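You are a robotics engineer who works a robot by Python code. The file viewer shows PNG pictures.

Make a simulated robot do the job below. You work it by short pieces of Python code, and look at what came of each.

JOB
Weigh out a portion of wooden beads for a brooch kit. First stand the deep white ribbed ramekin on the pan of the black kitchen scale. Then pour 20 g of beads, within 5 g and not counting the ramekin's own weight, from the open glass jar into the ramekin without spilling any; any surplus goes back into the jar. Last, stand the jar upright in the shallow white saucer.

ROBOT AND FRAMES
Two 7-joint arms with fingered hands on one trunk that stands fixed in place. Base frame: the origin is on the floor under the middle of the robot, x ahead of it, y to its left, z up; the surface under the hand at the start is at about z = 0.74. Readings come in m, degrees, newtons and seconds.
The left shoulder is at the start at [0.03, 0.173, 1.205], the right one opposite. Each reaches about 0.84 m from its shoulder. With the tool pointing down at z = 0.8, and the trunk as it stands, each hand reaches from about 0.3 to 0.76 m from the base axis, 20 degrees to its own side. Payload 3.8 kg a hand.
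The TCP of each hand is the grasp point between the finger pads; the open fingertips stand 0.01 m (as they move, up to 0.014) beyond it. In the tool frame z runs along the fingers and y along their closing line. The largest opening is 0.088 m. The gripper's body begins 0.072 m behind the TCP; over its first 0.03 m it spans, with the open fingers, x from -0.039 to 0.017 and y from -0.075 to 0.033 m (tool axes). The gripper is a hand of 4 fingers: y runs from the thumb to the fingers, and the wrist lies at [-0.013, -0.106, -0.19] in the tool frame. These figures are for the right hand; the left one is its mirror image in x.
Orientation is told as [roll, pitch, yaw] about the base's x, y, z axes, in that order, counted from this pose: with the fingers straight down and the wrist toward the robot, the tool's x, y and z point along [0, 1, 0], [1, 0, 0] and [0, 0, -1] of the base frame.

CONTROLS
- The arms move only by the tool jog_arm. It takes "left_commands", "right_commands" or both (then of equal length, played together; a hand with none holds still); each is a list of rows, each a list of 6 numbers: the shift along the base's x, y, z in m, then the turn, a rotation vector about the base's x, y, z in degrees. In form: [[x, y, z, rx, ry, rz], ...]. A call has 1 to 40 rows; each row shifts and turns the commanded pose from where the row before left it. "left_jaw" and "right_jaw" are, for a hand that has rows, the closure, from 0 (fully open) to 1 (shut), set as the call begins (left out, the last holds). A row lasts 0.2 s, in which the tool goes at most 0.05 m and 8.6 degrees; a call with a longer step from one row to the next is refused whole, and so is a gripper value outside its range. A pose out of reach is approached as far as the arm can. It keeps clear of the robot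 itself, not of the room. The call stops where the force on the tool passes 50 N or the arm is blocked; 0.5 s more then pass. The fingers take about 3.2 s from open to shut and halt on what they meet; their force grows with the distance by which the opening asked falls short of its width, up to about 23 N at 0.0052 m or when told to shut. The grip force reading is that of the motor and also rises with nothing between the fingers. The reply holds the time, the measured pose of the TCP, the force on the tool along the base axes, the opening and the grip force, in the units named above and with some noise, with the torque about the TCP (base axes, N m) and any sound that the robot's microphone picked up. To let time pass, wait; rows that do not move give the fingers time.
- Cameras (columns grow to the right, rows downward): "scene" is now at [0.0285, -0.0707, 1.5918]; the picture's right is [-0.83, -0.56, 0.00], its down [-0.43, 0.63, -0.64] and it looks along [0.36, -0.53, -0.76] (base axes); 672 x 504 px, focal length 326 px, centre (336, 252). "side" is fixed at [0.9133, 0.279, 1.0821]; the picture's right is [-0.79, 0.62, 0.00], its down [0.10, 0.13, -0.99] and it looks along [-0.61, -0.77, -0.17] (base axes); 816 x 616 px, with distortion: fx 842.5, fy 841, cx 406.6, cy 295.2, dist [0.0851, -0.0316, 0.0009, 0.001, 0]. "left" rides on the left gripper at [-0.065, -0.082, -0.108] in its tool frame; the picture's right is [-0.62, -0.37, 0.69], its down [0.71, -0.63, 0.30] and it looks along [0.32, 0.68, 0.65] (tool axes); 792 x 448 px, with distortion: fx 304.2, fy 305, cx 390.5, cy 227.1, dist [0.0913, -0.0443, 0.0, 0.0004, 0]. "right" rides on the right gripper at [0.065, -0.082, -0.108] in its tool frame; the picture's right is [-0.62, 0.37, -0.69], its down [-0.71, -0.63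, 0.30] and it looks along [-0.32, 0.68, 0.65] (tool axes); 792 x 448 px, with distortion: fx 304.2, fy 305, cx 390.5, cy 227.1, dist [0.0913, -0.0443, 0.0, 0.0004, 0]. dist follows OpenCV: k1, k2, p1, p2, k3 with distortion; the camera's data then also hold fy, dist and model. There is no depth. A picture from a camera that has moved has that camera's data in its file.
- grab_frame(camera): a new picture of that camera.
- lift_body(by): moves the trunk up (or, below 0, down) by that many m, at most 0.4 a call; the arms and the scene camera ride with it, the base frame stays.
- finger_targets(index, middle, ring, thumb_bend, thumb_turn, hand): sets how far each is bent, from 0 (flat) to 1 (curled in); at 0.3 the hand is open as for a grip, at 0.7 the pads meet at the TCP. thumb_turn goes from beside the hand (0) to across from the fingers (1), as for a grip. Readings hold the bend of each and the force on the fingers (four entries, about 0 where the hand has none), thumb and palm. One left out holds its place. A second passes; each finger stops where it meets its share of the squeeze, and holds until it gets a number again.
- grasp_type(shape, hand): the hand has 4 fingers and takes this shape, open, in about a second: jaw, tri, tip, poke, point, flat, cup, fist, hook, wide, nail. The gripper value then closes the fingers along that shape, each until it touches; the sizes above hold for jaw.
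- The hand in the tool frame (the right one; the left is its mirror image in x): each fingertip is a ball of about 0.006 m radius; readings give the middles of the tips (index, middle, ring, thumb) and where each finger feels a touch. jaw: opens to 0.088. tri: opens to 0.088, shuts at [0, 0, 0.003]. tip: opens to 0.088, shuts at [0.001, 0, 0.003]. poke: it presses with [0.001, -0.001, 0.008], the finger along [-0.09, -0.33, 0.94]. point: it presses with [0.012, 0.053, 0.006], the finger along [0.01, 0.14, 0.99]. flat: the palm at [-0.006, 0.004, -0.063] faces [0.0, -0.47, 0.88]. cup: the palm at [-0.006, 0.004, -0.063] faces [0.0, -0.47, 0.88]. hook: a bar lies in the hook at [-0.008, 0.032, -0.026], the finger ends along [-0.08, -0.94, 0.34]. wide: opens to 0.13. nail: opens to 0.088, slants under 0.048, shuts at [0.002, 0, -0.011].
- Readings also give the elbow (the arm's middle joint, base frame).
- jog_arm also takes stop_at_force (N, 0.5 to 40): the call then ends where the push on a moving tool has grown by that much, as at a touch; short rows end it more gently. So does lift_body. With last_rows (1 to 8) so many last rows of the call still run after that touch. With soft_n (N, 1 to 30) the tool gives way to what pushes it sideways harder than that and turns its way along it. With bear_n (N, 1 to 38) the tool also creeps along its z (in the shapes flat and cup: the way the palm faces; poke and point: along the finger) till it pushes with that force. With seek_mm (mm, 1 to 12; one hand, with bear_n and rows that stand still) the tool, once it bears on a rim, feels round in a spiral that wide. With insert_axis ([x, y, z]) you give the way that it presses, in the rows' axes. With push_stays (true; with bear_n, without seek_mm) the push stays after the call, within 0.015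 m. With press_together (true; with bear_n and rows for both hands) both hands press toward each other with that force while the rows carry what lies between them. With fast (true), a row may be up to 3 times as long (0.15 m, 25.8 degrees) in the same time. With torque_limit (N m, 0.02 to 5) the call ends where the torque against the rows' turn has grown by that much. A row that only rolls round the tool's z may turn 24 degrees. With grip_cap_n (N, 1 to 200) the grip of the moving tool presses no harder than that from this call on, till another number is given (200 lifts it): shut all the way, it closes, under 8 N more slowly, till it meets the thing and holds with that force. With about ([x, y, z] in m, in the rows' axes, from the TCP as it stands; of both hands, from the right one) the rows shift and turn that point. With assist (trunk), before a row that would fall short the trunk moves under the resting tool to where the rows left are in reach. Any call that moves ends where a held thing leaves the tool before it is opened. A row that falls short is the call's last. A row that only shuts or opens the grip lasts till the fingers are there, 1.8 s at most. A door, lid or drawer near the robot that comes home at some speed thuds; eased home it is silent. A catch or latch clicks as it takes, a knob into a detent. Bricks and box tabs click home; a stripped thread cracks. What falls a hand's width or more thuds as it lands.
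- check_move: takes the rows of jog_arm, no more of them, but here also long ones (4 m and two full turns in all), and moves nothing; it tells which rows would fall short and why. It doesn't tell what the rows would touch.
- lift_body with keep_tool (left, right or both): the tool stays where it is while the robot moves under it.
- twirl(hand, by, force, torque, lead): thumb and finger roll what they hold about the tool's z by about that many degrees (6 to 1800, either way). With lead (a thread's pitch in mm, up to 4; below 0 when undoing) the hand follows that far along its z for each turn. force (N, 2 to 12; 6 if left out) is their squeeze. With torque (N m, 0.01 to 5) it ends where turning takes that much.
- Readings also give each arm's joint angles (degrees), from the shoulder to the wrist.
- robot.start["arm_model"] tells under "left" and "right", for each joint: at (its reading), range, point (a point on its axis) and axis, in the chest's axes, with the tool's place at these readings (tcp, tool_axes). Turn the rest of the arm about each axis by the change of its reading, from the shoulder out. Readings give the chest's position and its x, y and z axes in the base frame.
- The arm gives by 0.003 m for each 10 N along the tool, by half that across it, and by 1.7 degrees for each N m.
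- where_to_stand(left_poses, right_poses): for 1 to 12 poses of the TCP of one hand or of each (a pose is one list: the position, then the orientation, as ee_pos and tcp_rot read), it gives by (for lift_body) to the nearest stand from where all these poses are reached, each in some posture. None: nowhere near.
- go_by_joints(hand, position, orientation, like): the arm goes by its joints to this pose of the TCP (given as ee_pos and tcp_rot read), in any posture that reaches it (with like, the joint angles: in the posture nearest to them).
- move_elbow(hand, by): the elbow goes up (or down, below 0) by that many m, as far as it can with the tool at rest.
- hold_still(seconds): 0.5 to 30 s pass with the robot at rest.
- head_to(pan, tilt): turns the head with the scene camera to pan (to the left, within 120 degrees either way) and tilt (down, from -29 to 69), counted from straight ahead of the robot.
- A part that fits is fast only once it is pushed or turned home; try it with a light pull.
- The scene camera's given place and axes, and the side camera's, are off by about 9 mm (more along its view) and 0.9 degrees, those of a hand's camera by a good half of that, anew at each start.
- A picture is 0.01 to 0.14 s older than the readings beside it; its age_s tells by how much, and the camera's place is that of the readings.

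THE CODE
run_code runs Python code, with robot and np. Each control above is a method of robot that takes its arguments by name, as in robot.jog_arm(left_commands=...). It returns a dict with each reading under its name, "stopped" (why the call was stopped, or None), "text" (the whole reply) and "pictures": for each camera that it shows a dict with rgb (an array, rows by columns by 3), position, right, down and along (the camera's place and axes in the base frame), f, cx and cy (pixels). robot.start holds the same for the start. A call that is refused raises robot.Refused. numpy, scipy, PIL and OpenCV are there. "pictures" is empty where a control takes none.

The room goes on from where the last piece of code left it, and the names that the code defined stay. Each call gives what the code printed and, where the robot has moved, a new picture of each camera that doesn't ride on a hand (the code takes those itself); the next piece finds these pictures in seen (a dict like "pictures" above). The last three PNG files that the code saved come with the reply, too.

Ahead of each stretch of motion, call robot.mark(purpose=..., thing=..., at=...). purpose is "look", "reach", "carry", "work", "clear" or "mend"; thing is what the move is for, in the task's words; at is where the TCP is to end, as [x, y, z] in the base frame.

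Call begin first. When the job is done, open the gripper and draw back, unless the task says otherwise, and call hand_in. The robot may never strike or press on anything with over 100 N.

Request:
begin()

```text
The code runs in /workdir/runs/start0.
clock: 0.0
left_ee_pos: [0.4276, -0.0493, 1.1093]
left_tcp_rot: [0.0, 0.0, 0.0]
left_force: [0.7, -0.2, 0.1]
left_wrist_torque: [-0.01, -0.01, -0.03]
left_finger_gap: 0.0878
left_grip_force: 0.1
left_shape: jaw
left_bend: [0.3, 0.3, 0.3, 0.3, 0.97]
left_finger forces: [0.0, 0.0, 0.0, 0.0, 0.1, 0.0]
left_fingertips: [[-0.0049, 0.0489, 0.0016], [0.009, 0.0497, 0.0026], [0.0234, 0.05, 0.0006], [0.0002, -0.0498, 0.0014]]
left_joint angles: [-89.8, 56.8, -68.8, 120.3, 52.1, 16.9, -11.1]
left_elbow: [0.0635, -0.0281, 1.4552]
right_ee_pos: [0.2712, -0.4141, 1.0774]
right_tcp_rot: [0.0, 0.0, 0.0]
right_force: [0.2, 0.8, -0.8]
right_wrist_torque: [-0.03, -0.01, -0.04]
right_finger_gap: 0.0878
right_grip_force: 0.1
right_shape: jaw
right_bend: [0.3, 0.3, 0.3, 0.3, 0.97]
right_finger forces: [0.0, 0.0, 0.0, 0.0, 0.0, 0.0]
right_fingertips: [[0.0046, 0.0487, 0.0012], [-0.0096, 0.0506, 0.0032], [-0.0227, 0.0504, -0.0001], [-0.0006, -0.0506, 0.0013]]
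right_joint angles: [56.2, -3.8, -1.7, 137.0, -115.0, -23.6, 59.3]
right_elbow: [0.0388, -0.2954, 1.5087]
trunk travel left (down, up): [-0.212, 0.378]
chest position: [-0.0009, -0.0011, 1.2042]
chest axes: [[1.0, 0.0002, -0.0001], [-0.0002, 1.0, 0.0002], [0.0001, -0.0002, 1.0]]
head pan, tilt: [-55.6, 49.9]
at 0 s; pictures: scene, side
```

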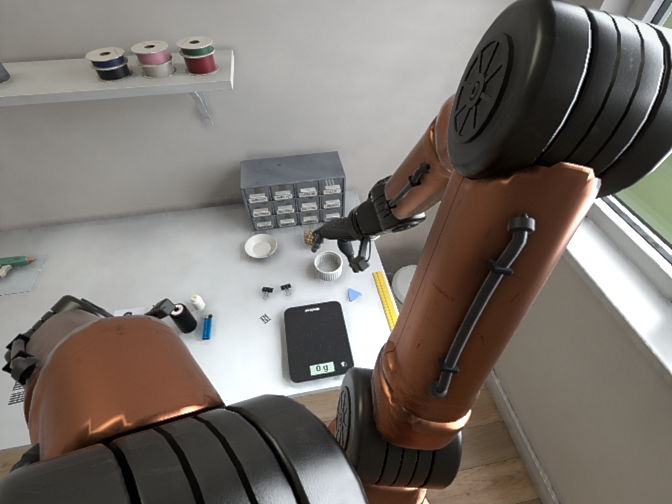

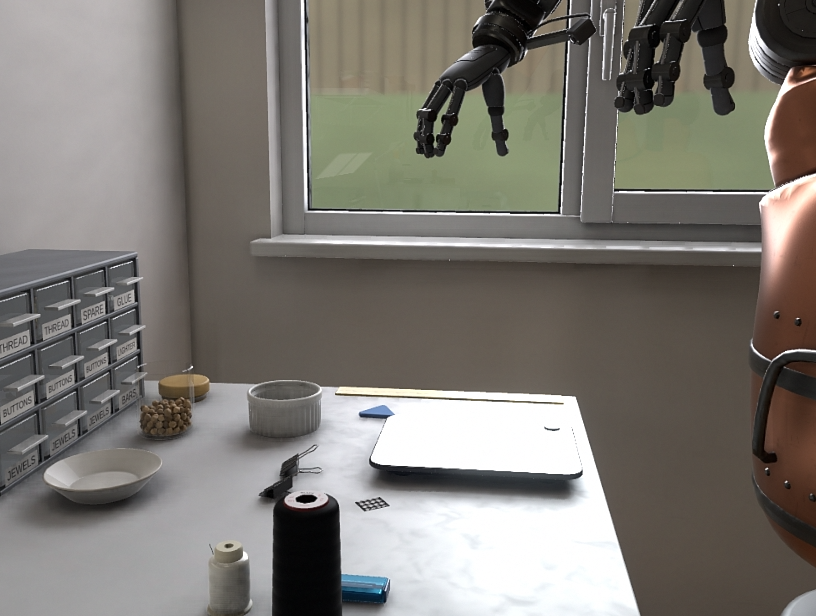

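```python
from PIL import Image
import cv2, json
st=robot.start
print(st.keys())
for k,v in st['pictures'].items():
    print(k,{a:b for a,b in v.items() if a!='rgb'})
print(st['arm_model'])
def save(rgb,name,box=None,s=1):
    im=Image.fromarray(np.asarray(rgb).astype(np.uint8))
    if box: im=im.crop(box)
    if s!=1: im=im.resize((int(im.width*s),int(im.height*s)),Image.BICUBIC)
    im.save(name)
P0=st['pictures']
save(P0['scene']['rgb'],'a.png',(220,190,420,400),5)
save(P0['side']['rgb'],'b.png',(20,330,420,530),3.5)
r=robot.grab_frame(camera='right')
print(r.keys())
pr=r['pictures']['right']; print({a:b for a,b in pr.items() if a!='rgb'})
save(pr['rgb'],'c.png',None,1.5)
```

```text
dict_keys(['stopped', 'text', 'clock', 'left_ee_pos', 'left_tcp_rot', 'left_force', 'left_wrist_torque', 'left_finger_gap', 'left_grip_force', 'left_shape', 'left_bend', 'left_finger forces', 'left_fingertips', 'left_joint angles', 'left_elbow', 'right_ee_pos', 'right_tcp_rot', 'right_force', 'right_wrist_torque', 'right_finger_gap', 'right_grip_force', 'right_shape', 'right_bend', 'right_finger forces', 'right_fingertips', 'right_joint angles', 'right_elbow', 'trunk travel left (down, up)', 'chest position', 'chest axes', 'head pan, tilt', 'pictures', 'arm_model'])
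scene {'position': array([ 0.0285, -0.0707,  1.5918]), 'right': array([-0.8253, -0.5647,  0.    ]), 'down': array([-0.432 ,  0.6313, -0.6441]), 'along': array([ 0.3637, -0.5316, -0.7649]), 'f': 326.5, 'cx': 336.0, 'cy': 252.0, 'age_s': 0.092}
right {'position': array([ 0.1895, -0.3493,  1.1858]), 'right': array([ 0.37  , -0.6196,  0.6923]), 'down': array([-0.6298, -0.7151, -0.3033]), 'along': array([ 0.6829, -0.3238, -0.6549]), 'f': 304.2, 'cx': 390.5, 'cy': 227.1, 'fy': 305.0, 'dist': array([ 0.0913, -0.0443,  0.    ,  0.0004,  0.    ]), 'model': 'radial', 'age_s': 0.115}
left {'position': array([ 0.3437, -0.1144,  1.2186]), 'right': array([-0.3675, -0.6198, -0.6934]), 'down': array([-0.6311,  0.7138, -0.3036]), 'along': array([ 0.6832,  0.326 , -0.6534]), 'f': 304.2, 'cx': 390.5, 'cy': 227.1, 'fy': 305.0, 'dist': array([ 0.0913, -0.0443,  0.    ,  0.0004,  0.    ]), 'model': 'radial', 'age_s': 0.103}
side {'position': array([0.9133, 0.279 , 1.0821]), 'right': array([-0.786 ,  0.6182,  0.    ]), 'down': array([ 0.1044,  0.1327, -0.9856]), 'along': array([-0.6094, -0.7747, -0.1689]), 'f': 842.5, 'cx': 406.6, 'cy': 295.2, 'fy': 841.0, 'dist': array([ 0.0851, -0.0316,  0.0009,  0.001 ,  0.    ]), 'model': 'radial', 'age_s': 0.116}
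{'left': {'at': [-89.76, 56.85, -68.83, 120.34, 52.13, 16.91, -11.12], 'range': [[-129.0, 129.0], [-84.0, 118.0], [-147.0, 147.0], [2.0, 147.0], [-164.0, 164.0], [-115.0, 115.0], [-172.0, 172.0]], 'point': [[0.0298, 0.1194, -0.1483], [0.0298, 0.1736, 0.0002], [0.0301, 0.1157, 0.0777], [0.064, -0.0296, 0.2507], [0.1574, -0.0477, 0.2149], [0.3201, -0.0364, 0.0951], [0.3622, -0.0364, 0.0392]], 'axis': [[-0.0001, 0.3431, 0.9393], [1.0, 0.0039, -0.0013], [-0.0034, 0.5988, -0.8009], [0.359, 0.7482, 0.558], [-0.8038, -0.056, 0.5923], [-0.1541, 0.9812, -0.1164], [-0.602, 0.0002, 0.7985]], 'slides': [False, False, False, False, False, False, False], 'tcp': [0.426, -0.049, -0.0947], 'tool_axes': [[-0.0001, 1.0, -0.0002], [1.0, 0.0001, 0.0002], [0.0002, -0.0002, -1.0]]}, 'right': {'at': [56.2, -3.8, -1.67, 137.05, -114.98, -23.58, 59.28], 'range': [[-129.0, 129.0], [-84.0, 118.0], [-147.0, 147.0], [2.0, 147.0], [-164.0, 164.0], [-115.0, 115.0], [-172.0, 172.0]], 'point': [[0.0298, -0.119, -0.1483], [0.0298, -0.1732, 0.0003], [0.0262, -0.2013, 0.0928], [0.0367, -0.2958, 0.3005], [0.0866, -0.3568, 0.2363], [0.1652, -0.4264, 0.0633], [0.2074, -0.4264, 0.0074]], 'axis': [[0.0001, 0.3428, -0.9394], [0.831, 0.5225, 0.1908], [-0.037, -0.2903, 0.9562], [0.8469, 0.4989, 0.1842], [0.3886, -0.344, -0.8548], [-0.6868, 0.5104, -0.5176], [0.6019, 0.0, -0.7986]], 'slides': [False, False, False, False, False, False, False], 'tcp': [0.2712, -0.4138, -0.1265], 'tool_axes': [[-0.0004, 1.0, -0.0003], [1.0, 0.0004, 0.0], [0.0, -0.0003, -1.0]]}}
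dict_keys(['stopped', 'text', 'taken', 'pictures'])
{'position': array([ 0.1895, -0.3493,  1.1858]), 'right': array([ 0.37  , -0.6196,  0.6923]), 'down': array([-0.6298, -0.7151, -0.3033]), 'along': array([ 0.6829, -0.3238, -0.6549]), 'f': 304.2, 'cx': 390.5, 'cy': 227.1, 'fy': 305.0, 'dist': array([ 0.0913, -0.0443,  0.    ,  0.0004,  0.    ]), 'model': 'radial', 'age_s': 0.115}
at 0 s; pictures: a.png, b.png, c.png
```

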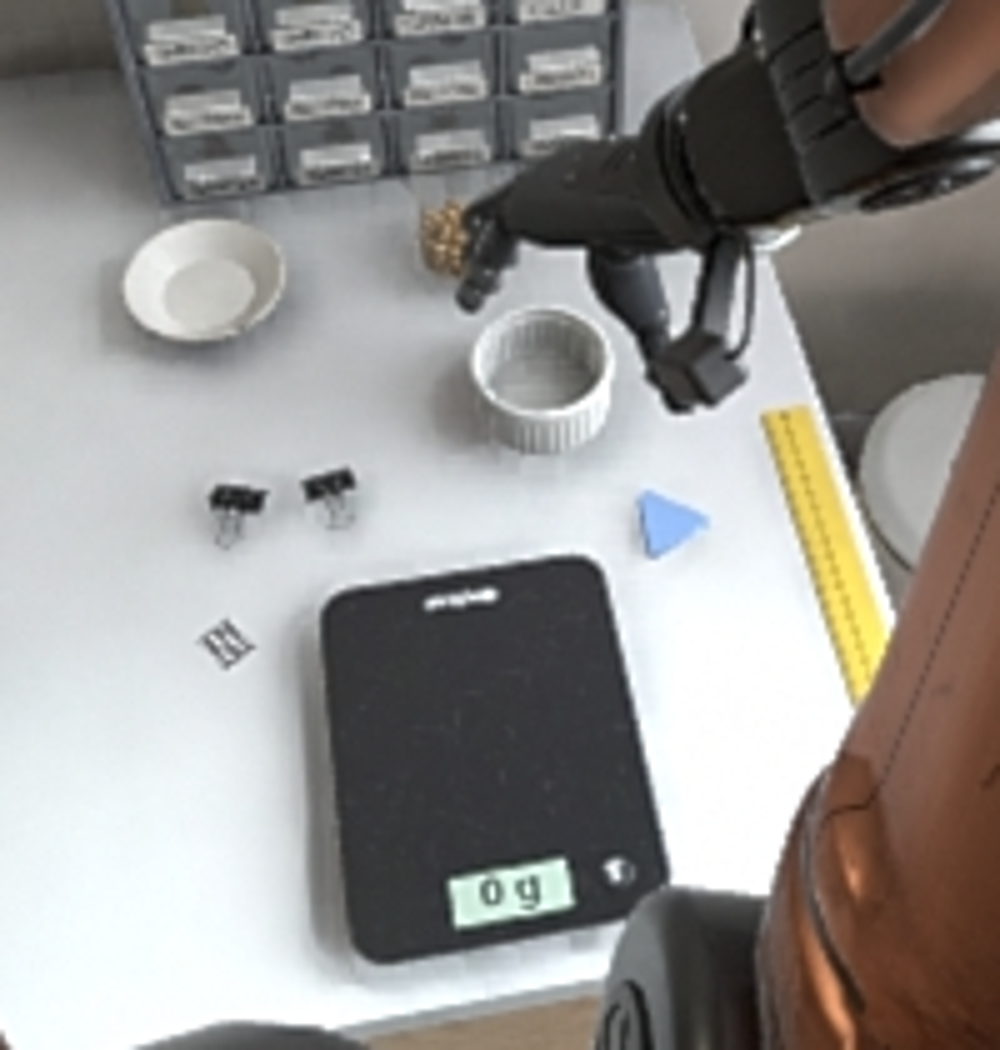

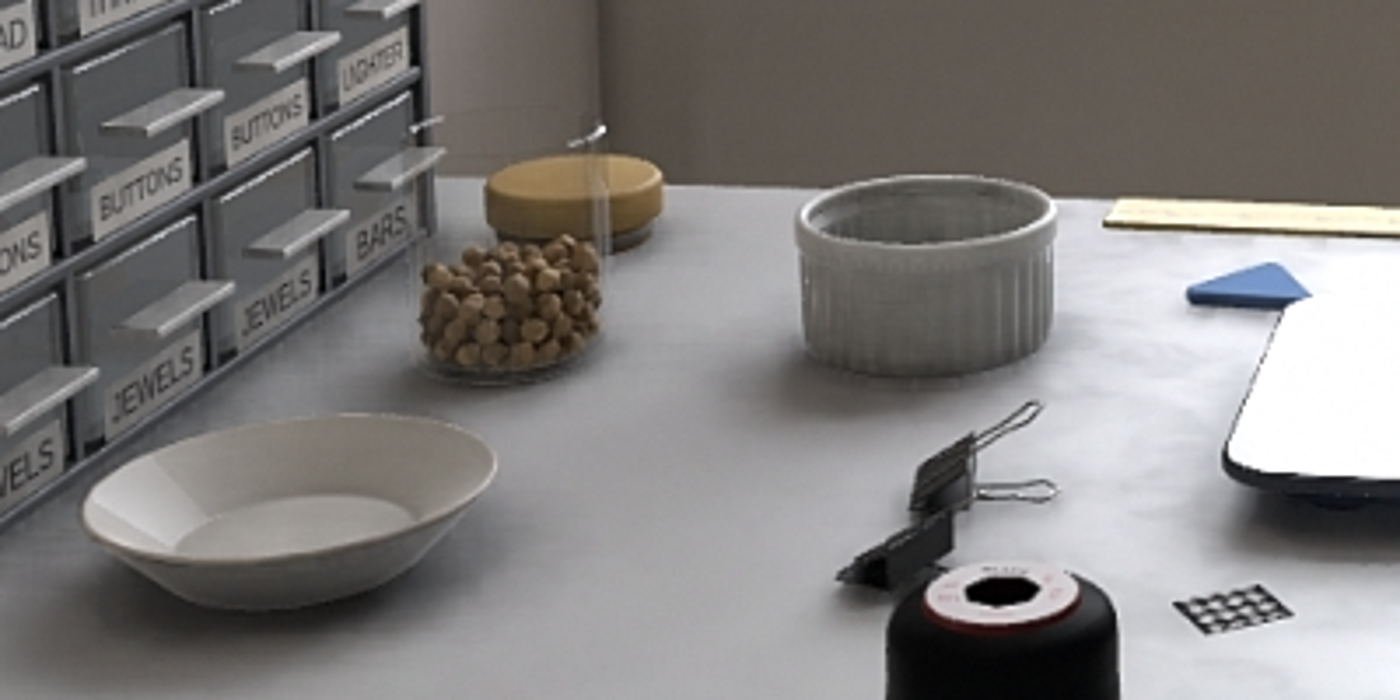

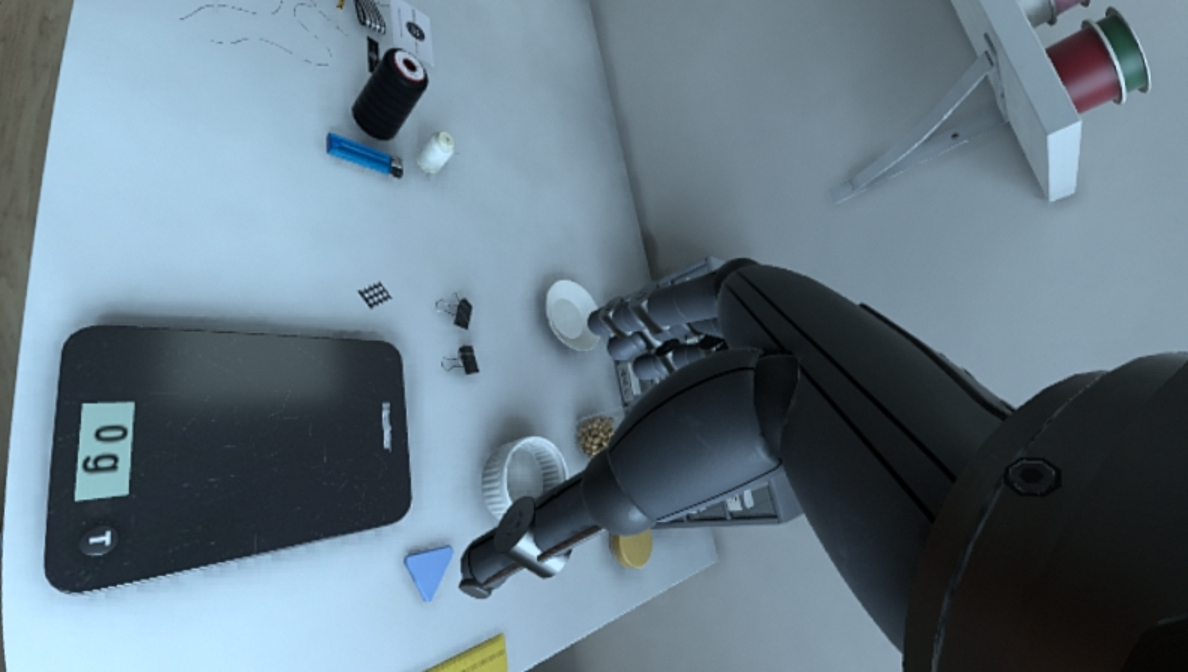

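```python
from scipy.spatial.transform import Rotation as Rot
from scipy.optimize import least_squares
def Kd(c):
    K=np.array([[c['f'],0,c['cx']],[0,c.get('fy',c['f']),c['cy']],[0,0,1.]])
    return K,np.array(c.get('dist',np.zeros(5)),float)
def Rc(c): return np.array([c['right'],c['down'],c['along']],float)
def ray(c,u,v):
    K,d=Kd(c)
    p=cv2.undistortPointsIter(np.array([[[u,v]]],float),K,d,None,None,(3,100,1e-9))[0,0]
    r=Rc(c).T@np.array([p[0],p[1],1.]); return r/np.linalg.norm(r)
def onz(c,u,v,z):
    r=ray(c,u,v); o=np.array(c['position']); return o+r*(z-o[2])/r[2]
def proj(c,P):
    P=np.atleast_2d(np.array(P,float)); K,d=Kd(c)
    Q=(P-np.array(c['position']))@Rc(c).T
    return cv2.projectPoints(Q,np.zeros(3),np.zeros(3),K,d)[0][:,0]
def tri(obs):
    A=np.zeros((3,3));b=np.zeros(3)
    for c,u,v in obs:
        r=ray(c,u,v);M=np.eye(3)-np.outer(r,r);A+=M;b+=M@np.array(c['position'])
    X=np.linalg.solve(A,b)
    return X,[np.round(proj(c,X)[0]-[u,v],1) for c,u,v in obs]
np.set_printoptions(precision=4,suppress=True,linewidth=160)
sc,sd,rh,lh=P0['scene'],P0['side'],P0['right'],P0['left']
save(lh['rgb'],'a.png',None,1.8)
save(sd['rgb'],'b.png',(320,360,620,616),4)
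save(rh['rgb'],'c.png',(250,160,520,420),4.5)
```

```text
at 0 s; pictures: a.png, b.png, c.png
```

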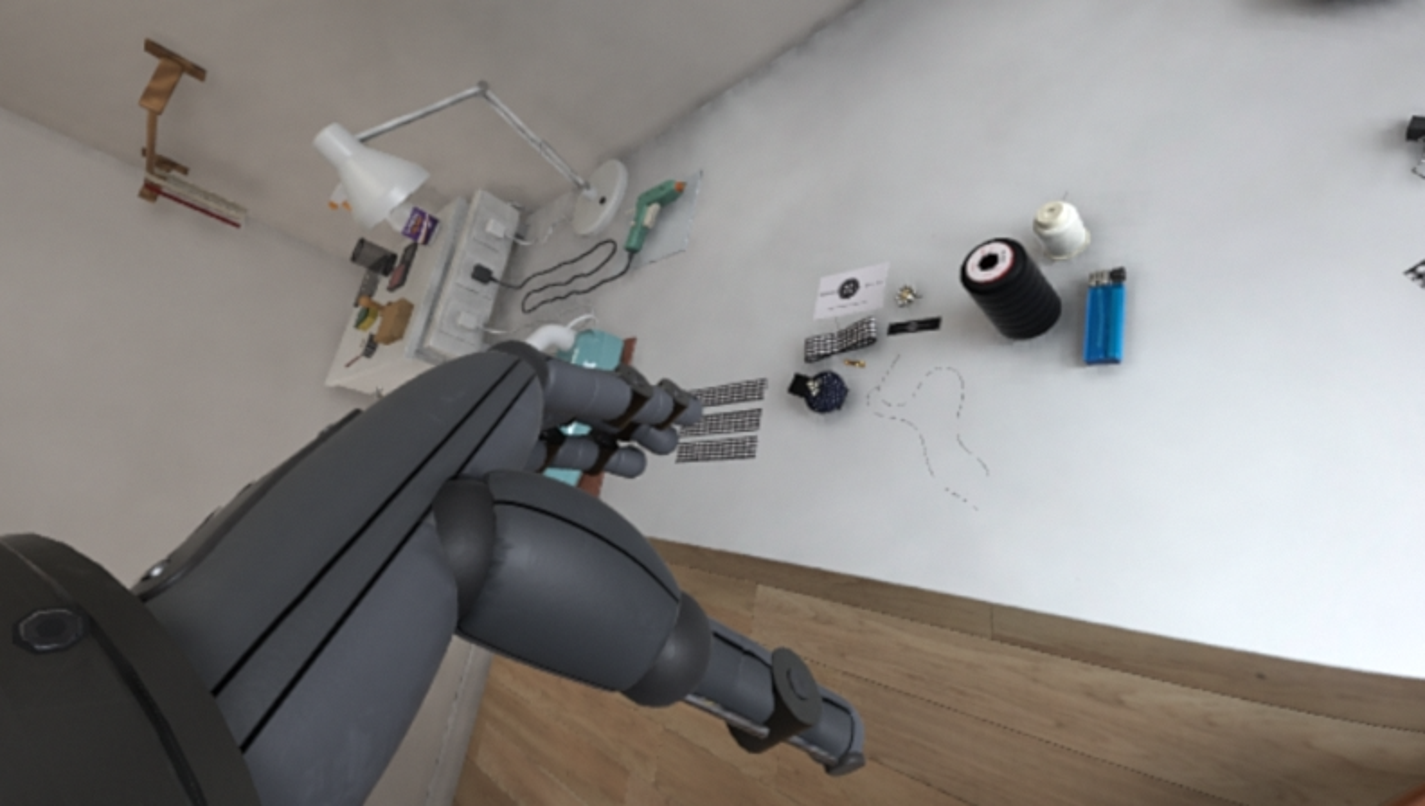

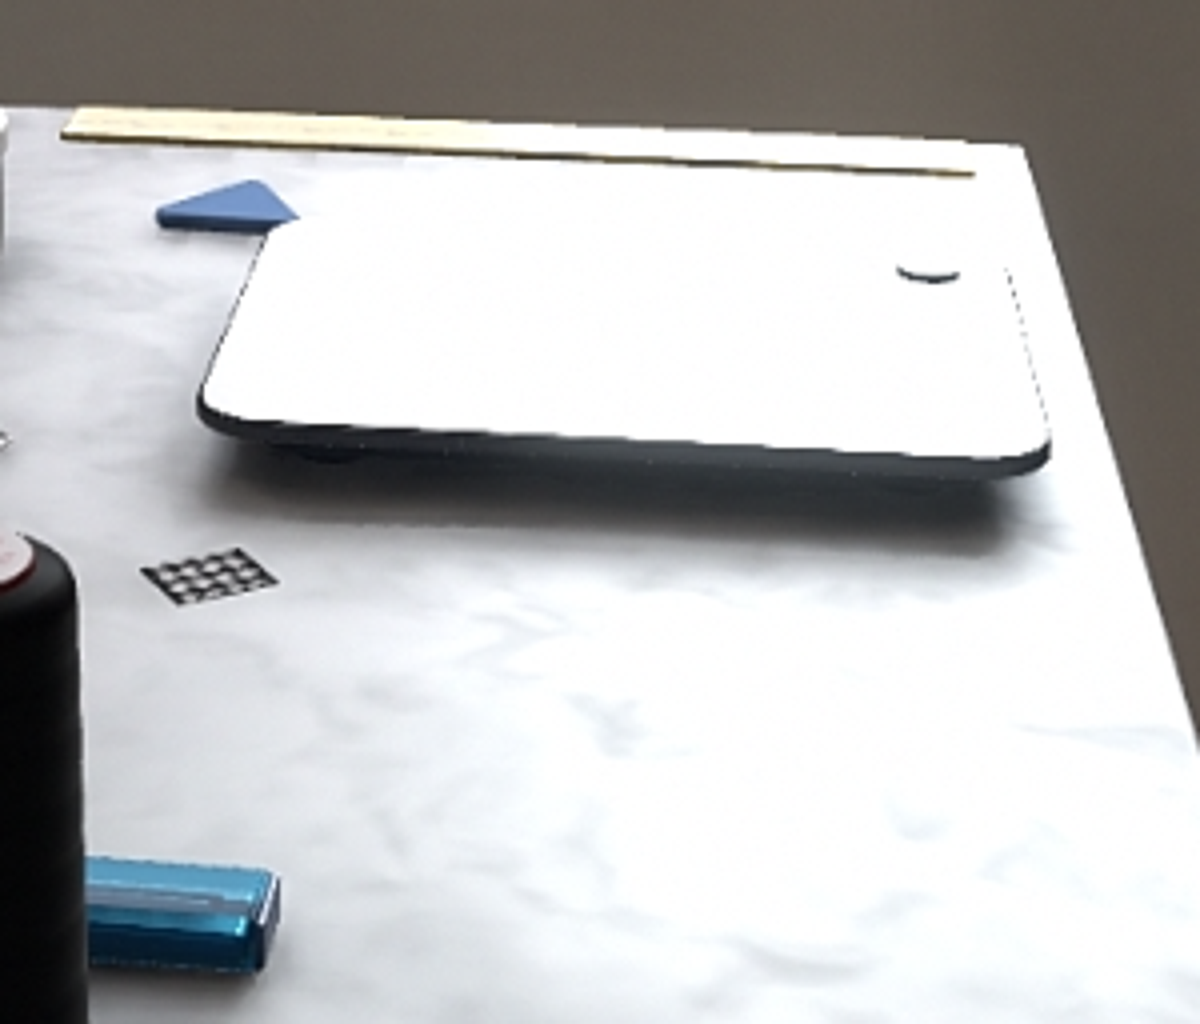

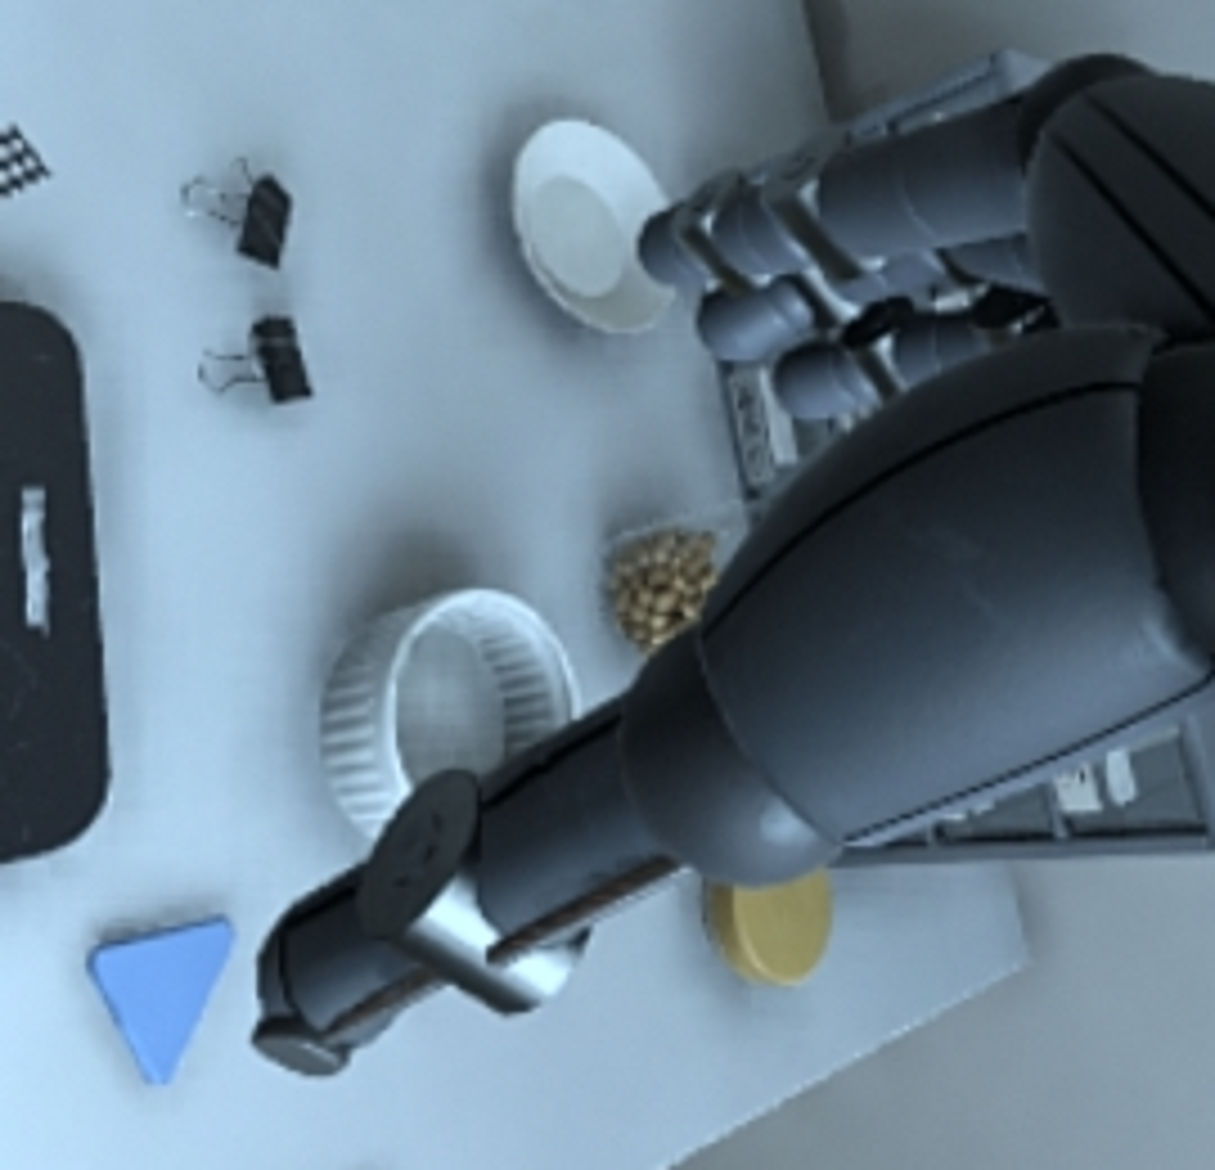

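```python
def avg(cam,n=6):
    ps=[robot.grab_frame(camera=cam)['pictures'][cam] for i in range(n)]
    p=dict(ps[-1]); p['rgb']=np.mean([q['rgb'].astype(float) for q in ps],0); return p
sc,sd,rh,lh=[avg(c) for c in ('scene','side','right','left')]
save(sc['rgb'],'a.png',(150,220,380,340),6)
save(sd['rgb'],'b.png',(400,60,760,180),4)
save(rh['rgb'],'c.png',(190,10,340,260),5)
```

```text
at 0 s; pictures: a.png, b.png, c.png
```

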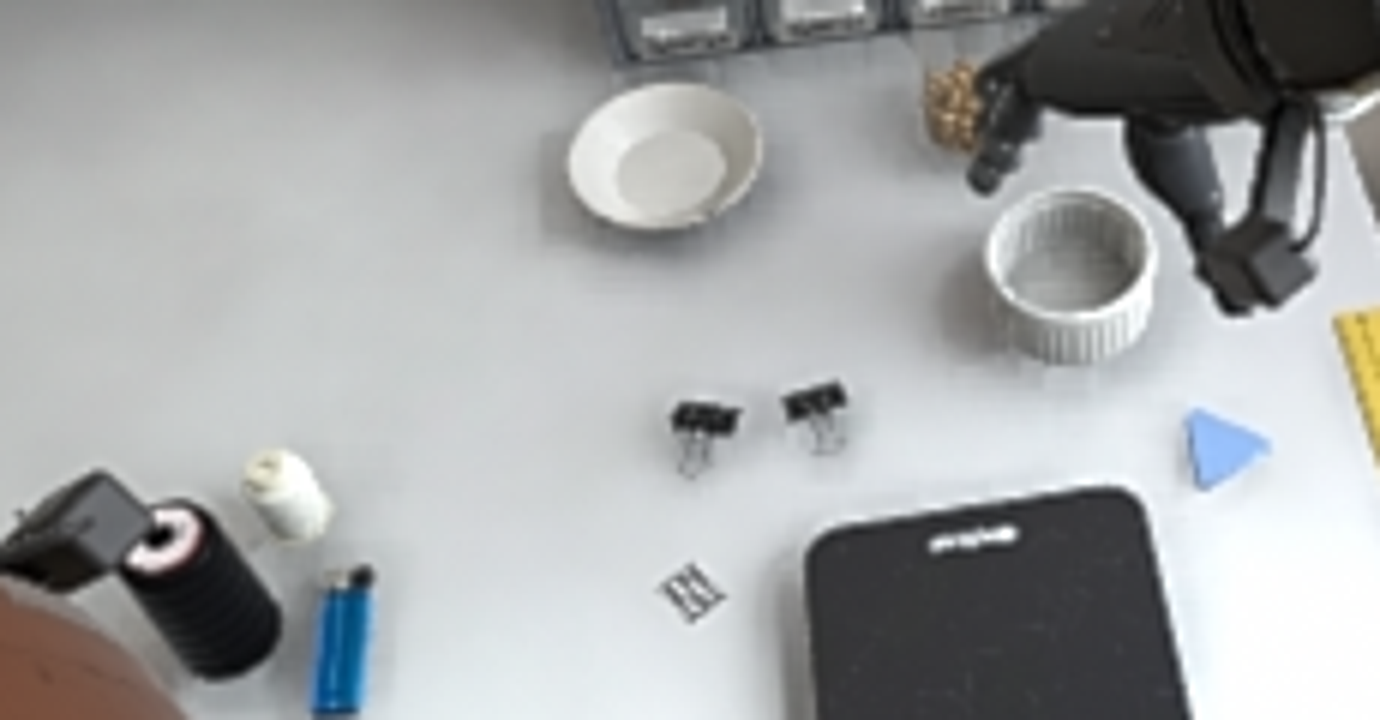

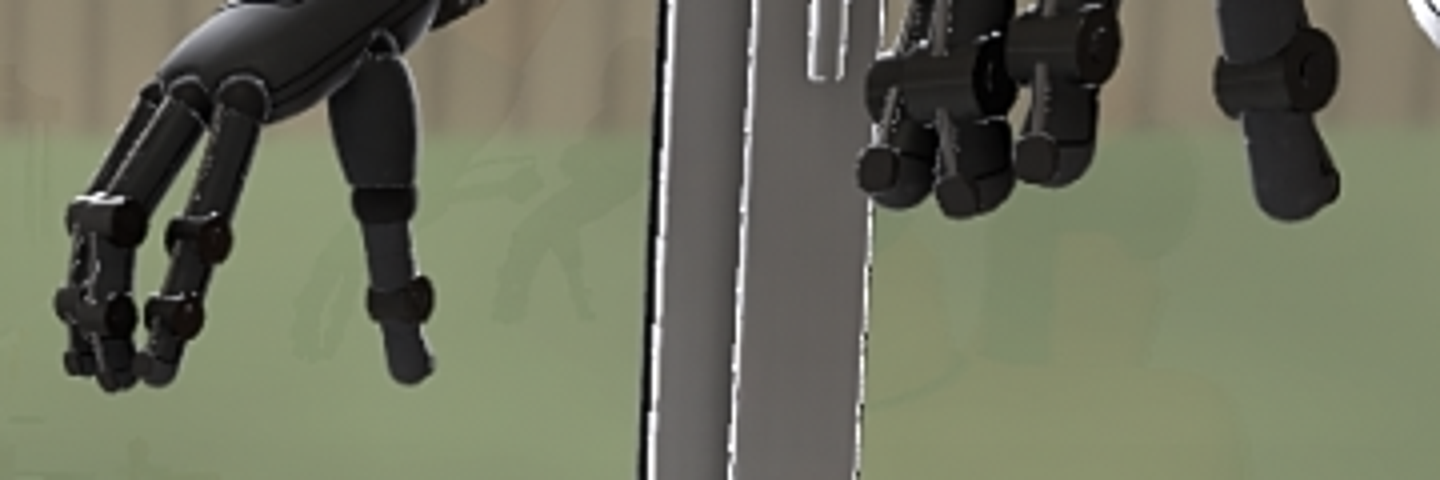

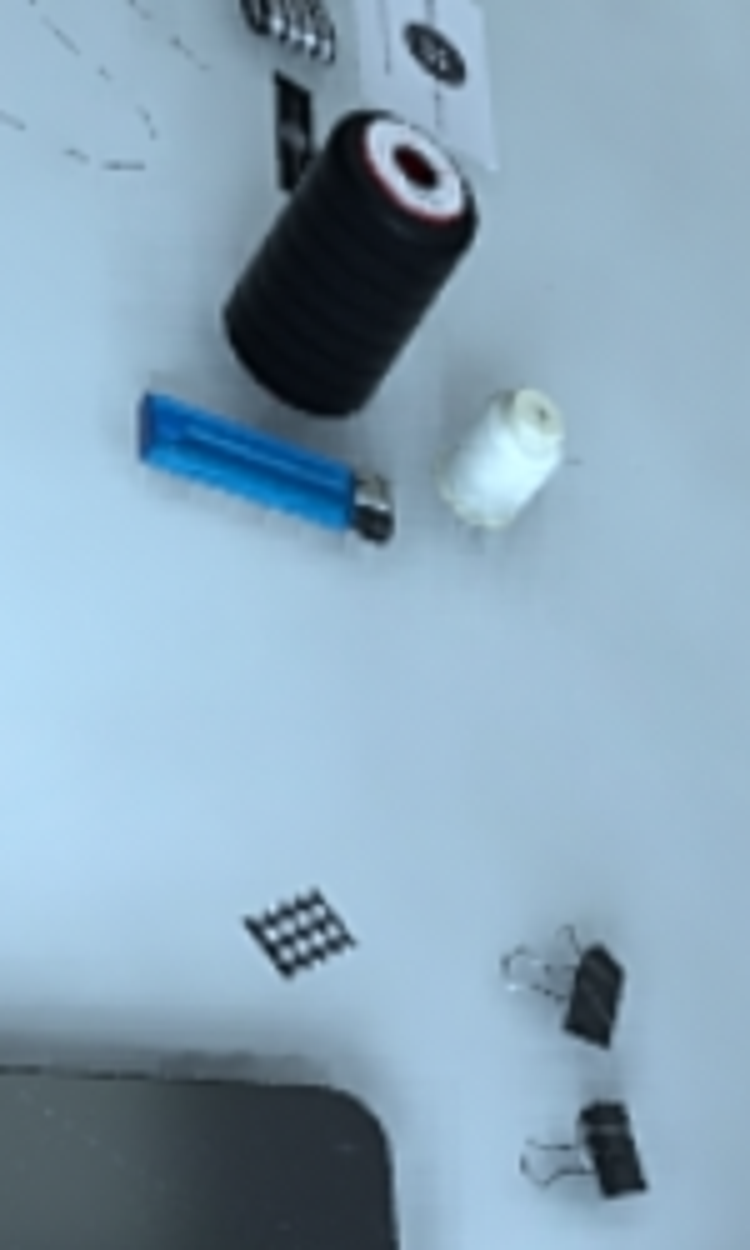

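```python
R0=np.array([[0,1,0],[1,0,0],[0,0,-1.]]).T
def Rtool(rpy): return Rot.from_euler('xyz',rpy,degrees=True).as_matrix()@R0
def rpy_of(R): return Rot.from_matrix(R@R0.T).as_euler('xyz',degrees=True)
def tips(r,h): return np.array(r[h+'_ee_pos'])+np.array(r[h+'_fingertips'])@Rtool(r[h+'_tcp_rot']).T
tR,tL=tips(st,'right'),tips(st,'left')
def cp(x0,y0,s): return lambda X,Y:(x0+X/s,y0+Y/s)
s1=cp(220,190,5); s2=cp(150,220,6); d1=cp(20,330,3.5); d2=cp(320,360,4); d3=cp(400,60,4); r1=cp(0,0,1.5); r2=cp(250,160,4.5); r3=cp(190,10,5); l1=cp(0,0,1.8)
feat={
'patch':dict(scene=s2(691,593),side=d2(211,576),right=r3(300,934)),
'tare':dict(scene=s1(619,872),side=d2(928,268),right=r1(99,540)),
'triA':dict(scene=s2(1192,411),side=d2(160,209),right=r2(230,922)),
'triB':dict(scene=s2(1268,444),side=d2(253,181),right=r2(160,1082)),
'triC':dict(scene=s2(1205,486),right=r2(95,960)),
'wsp':dict(scene=s2(266,467),side=(228.5,545.5),right=r3(540,413),left=l1(1054,213)),
'bsp':dict(scene=s2(158,536),side=d1(1003,591),right=r3(415,167),left=l1(989,262)),
'sau':dict(scene=s2(671,170),right=r2(577,237)),
'logo':dict(scene=s2(974,539),right=r2(36,560)),
'rul':dict(scene=s1(762,412),side=d2(62,134)),
'card':dict(right=r3(436,54),left=l1(848,289)),
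'lid':dict(side=d1(575,175),right=r2(785,918)),
}
known=[('side',d3(408,365),tR[3]),('side',d3(159,367),tR[0]),('side',d3(1289,184),tL[3]),('right',r2(678,248),tR[0]),('right',r2(735,322),tR[1]),('right',r2(812,382),tR[2]),('scene',s2(985,178),tR[0])]
cams=dict(scene=sc,side=sd,right=rh,left=lh); names=list(cams)
for c,uv,X in known: print(c,np.array(uv),proj(cams[c],X)[0])
X0={}
for k,f in feat.items():
    X,e=tri([(cams[c],*uv) for c,uv in f.items()]); X0[k]=X; print(k,X,e)
def adj(c,p):
    # p: rotvec (camera axes), shift (camera axes)
    c=dict(c); R=Rc(c); c['position']=np.array(c['position'])+R.T@p[3:6]
    R2=Rot.from_rotvec(p[:3]).as_matrix()@R
    c['right'],c['down'],c['along']=R2; return c
keys=list(feat)
def res(x):
    cs={n:adj(cams[n],x[6*i:6*i+6]) for i,n in enumerate(names)}
    r=[]
    for i,n in enumerate(names):
        k=1 if n in('scene','side') else .55
        r+=list(x[6*i:6*i+3]/np.radians(.55*k))+list(x[6*i+3:6*i+6]/(np.array([.0045,.0045,.007])*k))
    for j,k in enumerate(keys):
        X=x[24+3*j:27+3*j]
        for c,uv in feat[k].items(): r+=list((proj(cs[c],X)[0]-uv)/(0.6 if c!='side' else 1))
    for c,uv,X in known: r+=list((proj(cs[c],X)[0]-uv)/(1.5 if c!='right' else 2.5))
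    r.append((x[24+2]-0.74)/0.005)
    return np.array(r)
x=least_squares(res,np.r_[np.zeros(24),np.concatenate([X0[k] for k in keys])],x_scale=0.01).x
corr={n:x[6*i:6*i+6] for i,n in enumerate(names)}
for n in names: print(n,np.degrees(corr[n][:3]),corr[n][3:])
for j,k in enumerate(keys): print(k,x[24+3*j:27+3*j])
print(np.round(res(x),1))
```

```text
side [502.   151.25] [508.391  156.0187]
side [439.75 151.75] [445.0577 156.4641]
side [722.25 106.  ] [730.5566 110.2598]
right [400.6667 215.1111] [406.8234 217.2261]
right [413.3333 231.5556] [419.3842 233.171 ]
right [430.4444 244.8889] [435.7562 246.8233]
scene [314.1667 249.6667] [312.4065 248.3192]
patch [ 0.4615 -0.3383  0.7449] [array([-0.2, -1.5]), array([6.2, 3.3]), array([1.7, 0.3])]
tare [ 0.1988 -0.3486  0.7651] [array([-1.4, -2.5]), array([5.4, 2.2]), array([-0.5,  4.3])]
triA [ 0.3201 -0.5578  0.7517] [array([-1.5, -1.6]), array([6.1, 3.7]), array([2.7, 2.5])]
triB [ 0.2773 -0.5651  0.7505] [array([-1.1, -1.9]), array([6.5, 3.9]), array([2.9, 1.6])]
triC [ 0.2921 -0.5304  0.7329] [array([-1.1, -0.2]), array([-0.7,  2.8])]
wsp [ 0.6488 -0.2563  0.789 ] [array([0. , 0.1]), array([10.6,  8.4]), array([-0.3, -0.5]), array([-0.2, -7.8])]
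bsp [ 0.621  -0.1942  0.8388] [array([-0. ,  0.2]), array([9.2, 8. ]), array([-0.2, -1.7]), array([ 1.1, -7.2])]
sau [ 0.641  -0.5219  0.7551] [array([-0.1,  0.6]), array([0.9, 0.1])]
logo [ 0.3593 -0.4296  0.7603] [array([-0.6, -0.6]), array([-1.5,  1.3])]
rul [ 0.291  -0.6605  0.7473] [array([-0.4, -2.4]), array([4.6, 3.3])]
card [ 0.811  -0.1103  0.7256] [array([-1.8,  0.1]), array([-0.5, -1.7])]
lid [ 0.4591 -0.7739  0.7689] [array([4.9, 5. ]), array([ 4.7, -1.1])]
scene [-0.0079  0.0662  0.2658] [-0.0023 -0.001   0.0009]
side [ 0.2558 -0.3988  0.4959] [ 0.0013  0.0027 -0.002 ]
right [-0.0666 -0.0465  0.0572] [ 0.0023  0.0011 -0.0084]
left [-0.2868  0.0744  0.492 ] [-0.001  -0.0042 -0.0011]
patch [ 0.4609 -0.3353  0.7416]
tare [ 0.1964 -0.346   0.7616]
triA [ 0.3185 -0.5568  0.748 ]
triB [ 0.2744 -0.5652  0.7463]
triC [ 0.2911 -0.5301  0.736 ]
wsp [ 0.6502 -0.2549  0.7888]
bsp [ 0.6224 -0.1922  0.8389]
sau [ 0.6512 -0.5259  0.7464]
logo [ 0.3633 -0.4325  0.7511]
rul [ 0.2899 -0.6551  0.7439]
card [ 0.8046 -0.113   0.7382]
lid [ 0.4541 -0.776   0.7633]
[-0.   0.1  0.5 -0.5 -0.2  0.1  0.5 -0.7  0.9  0.3  0.6 -0.3 -0.2 -0.2  0.2  0.9  0.5 -2.2 -0.9  0.2  1.6 -0.4 -1.7 -0.3  0.3 -0.  -0.5 -0.1 -0.4 -0.1 -0.8
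 -0.  -0.3 -0.  -0.1  0.3 -0.6 -0.  -0.2 -0.1 -0.1  0.2  0.9 -0.4  0.4  0.3  0.1 -0.4  0.2  0.   0.  -0.1  0.4 -0.   0.5  0.1 -0.7  0.7 -0.9 -1.  -0.2  0.3
 -0.2  0.1  0.  -0.5  0.5 -0.1 -0.   0.3  0.2  0.  -0.1 -0.1 -0.   0.   0.   0.1 -0.1 -0.   0.8 -0.2  0.3  0.8  0.4  0.4  0.5 -0.1  0.3 -0.2 -0.4 -0.7  0.2
  0.1  0.6  0.4  0.4 -0.  -0.1 -0.1 -0.2 -0.6  0.3]
at 0 s; pictures: none, as the robot has not moved
```

```python
def fix(p,n): return adj(p,corr[n])
SC,SD,RH=fix(sc,'scene'),fix(sd,'side'),fix(rh,'right')
def enh(rgb,lo,hi): return np.clip((rgb-lo)/(hi-lo)*255,0,255)
save(enh(sd['rgb'],20,170),'a.png',(125,350,225,450),11)
save(enh(sd['rgb'],40,220),'b.png',(235,365,335,450),11)
save(sc['rgb'],'c.png',(230,145,390,295),7)
```

```text
at 0 s; pictures: a.png, b.png, c.png
```

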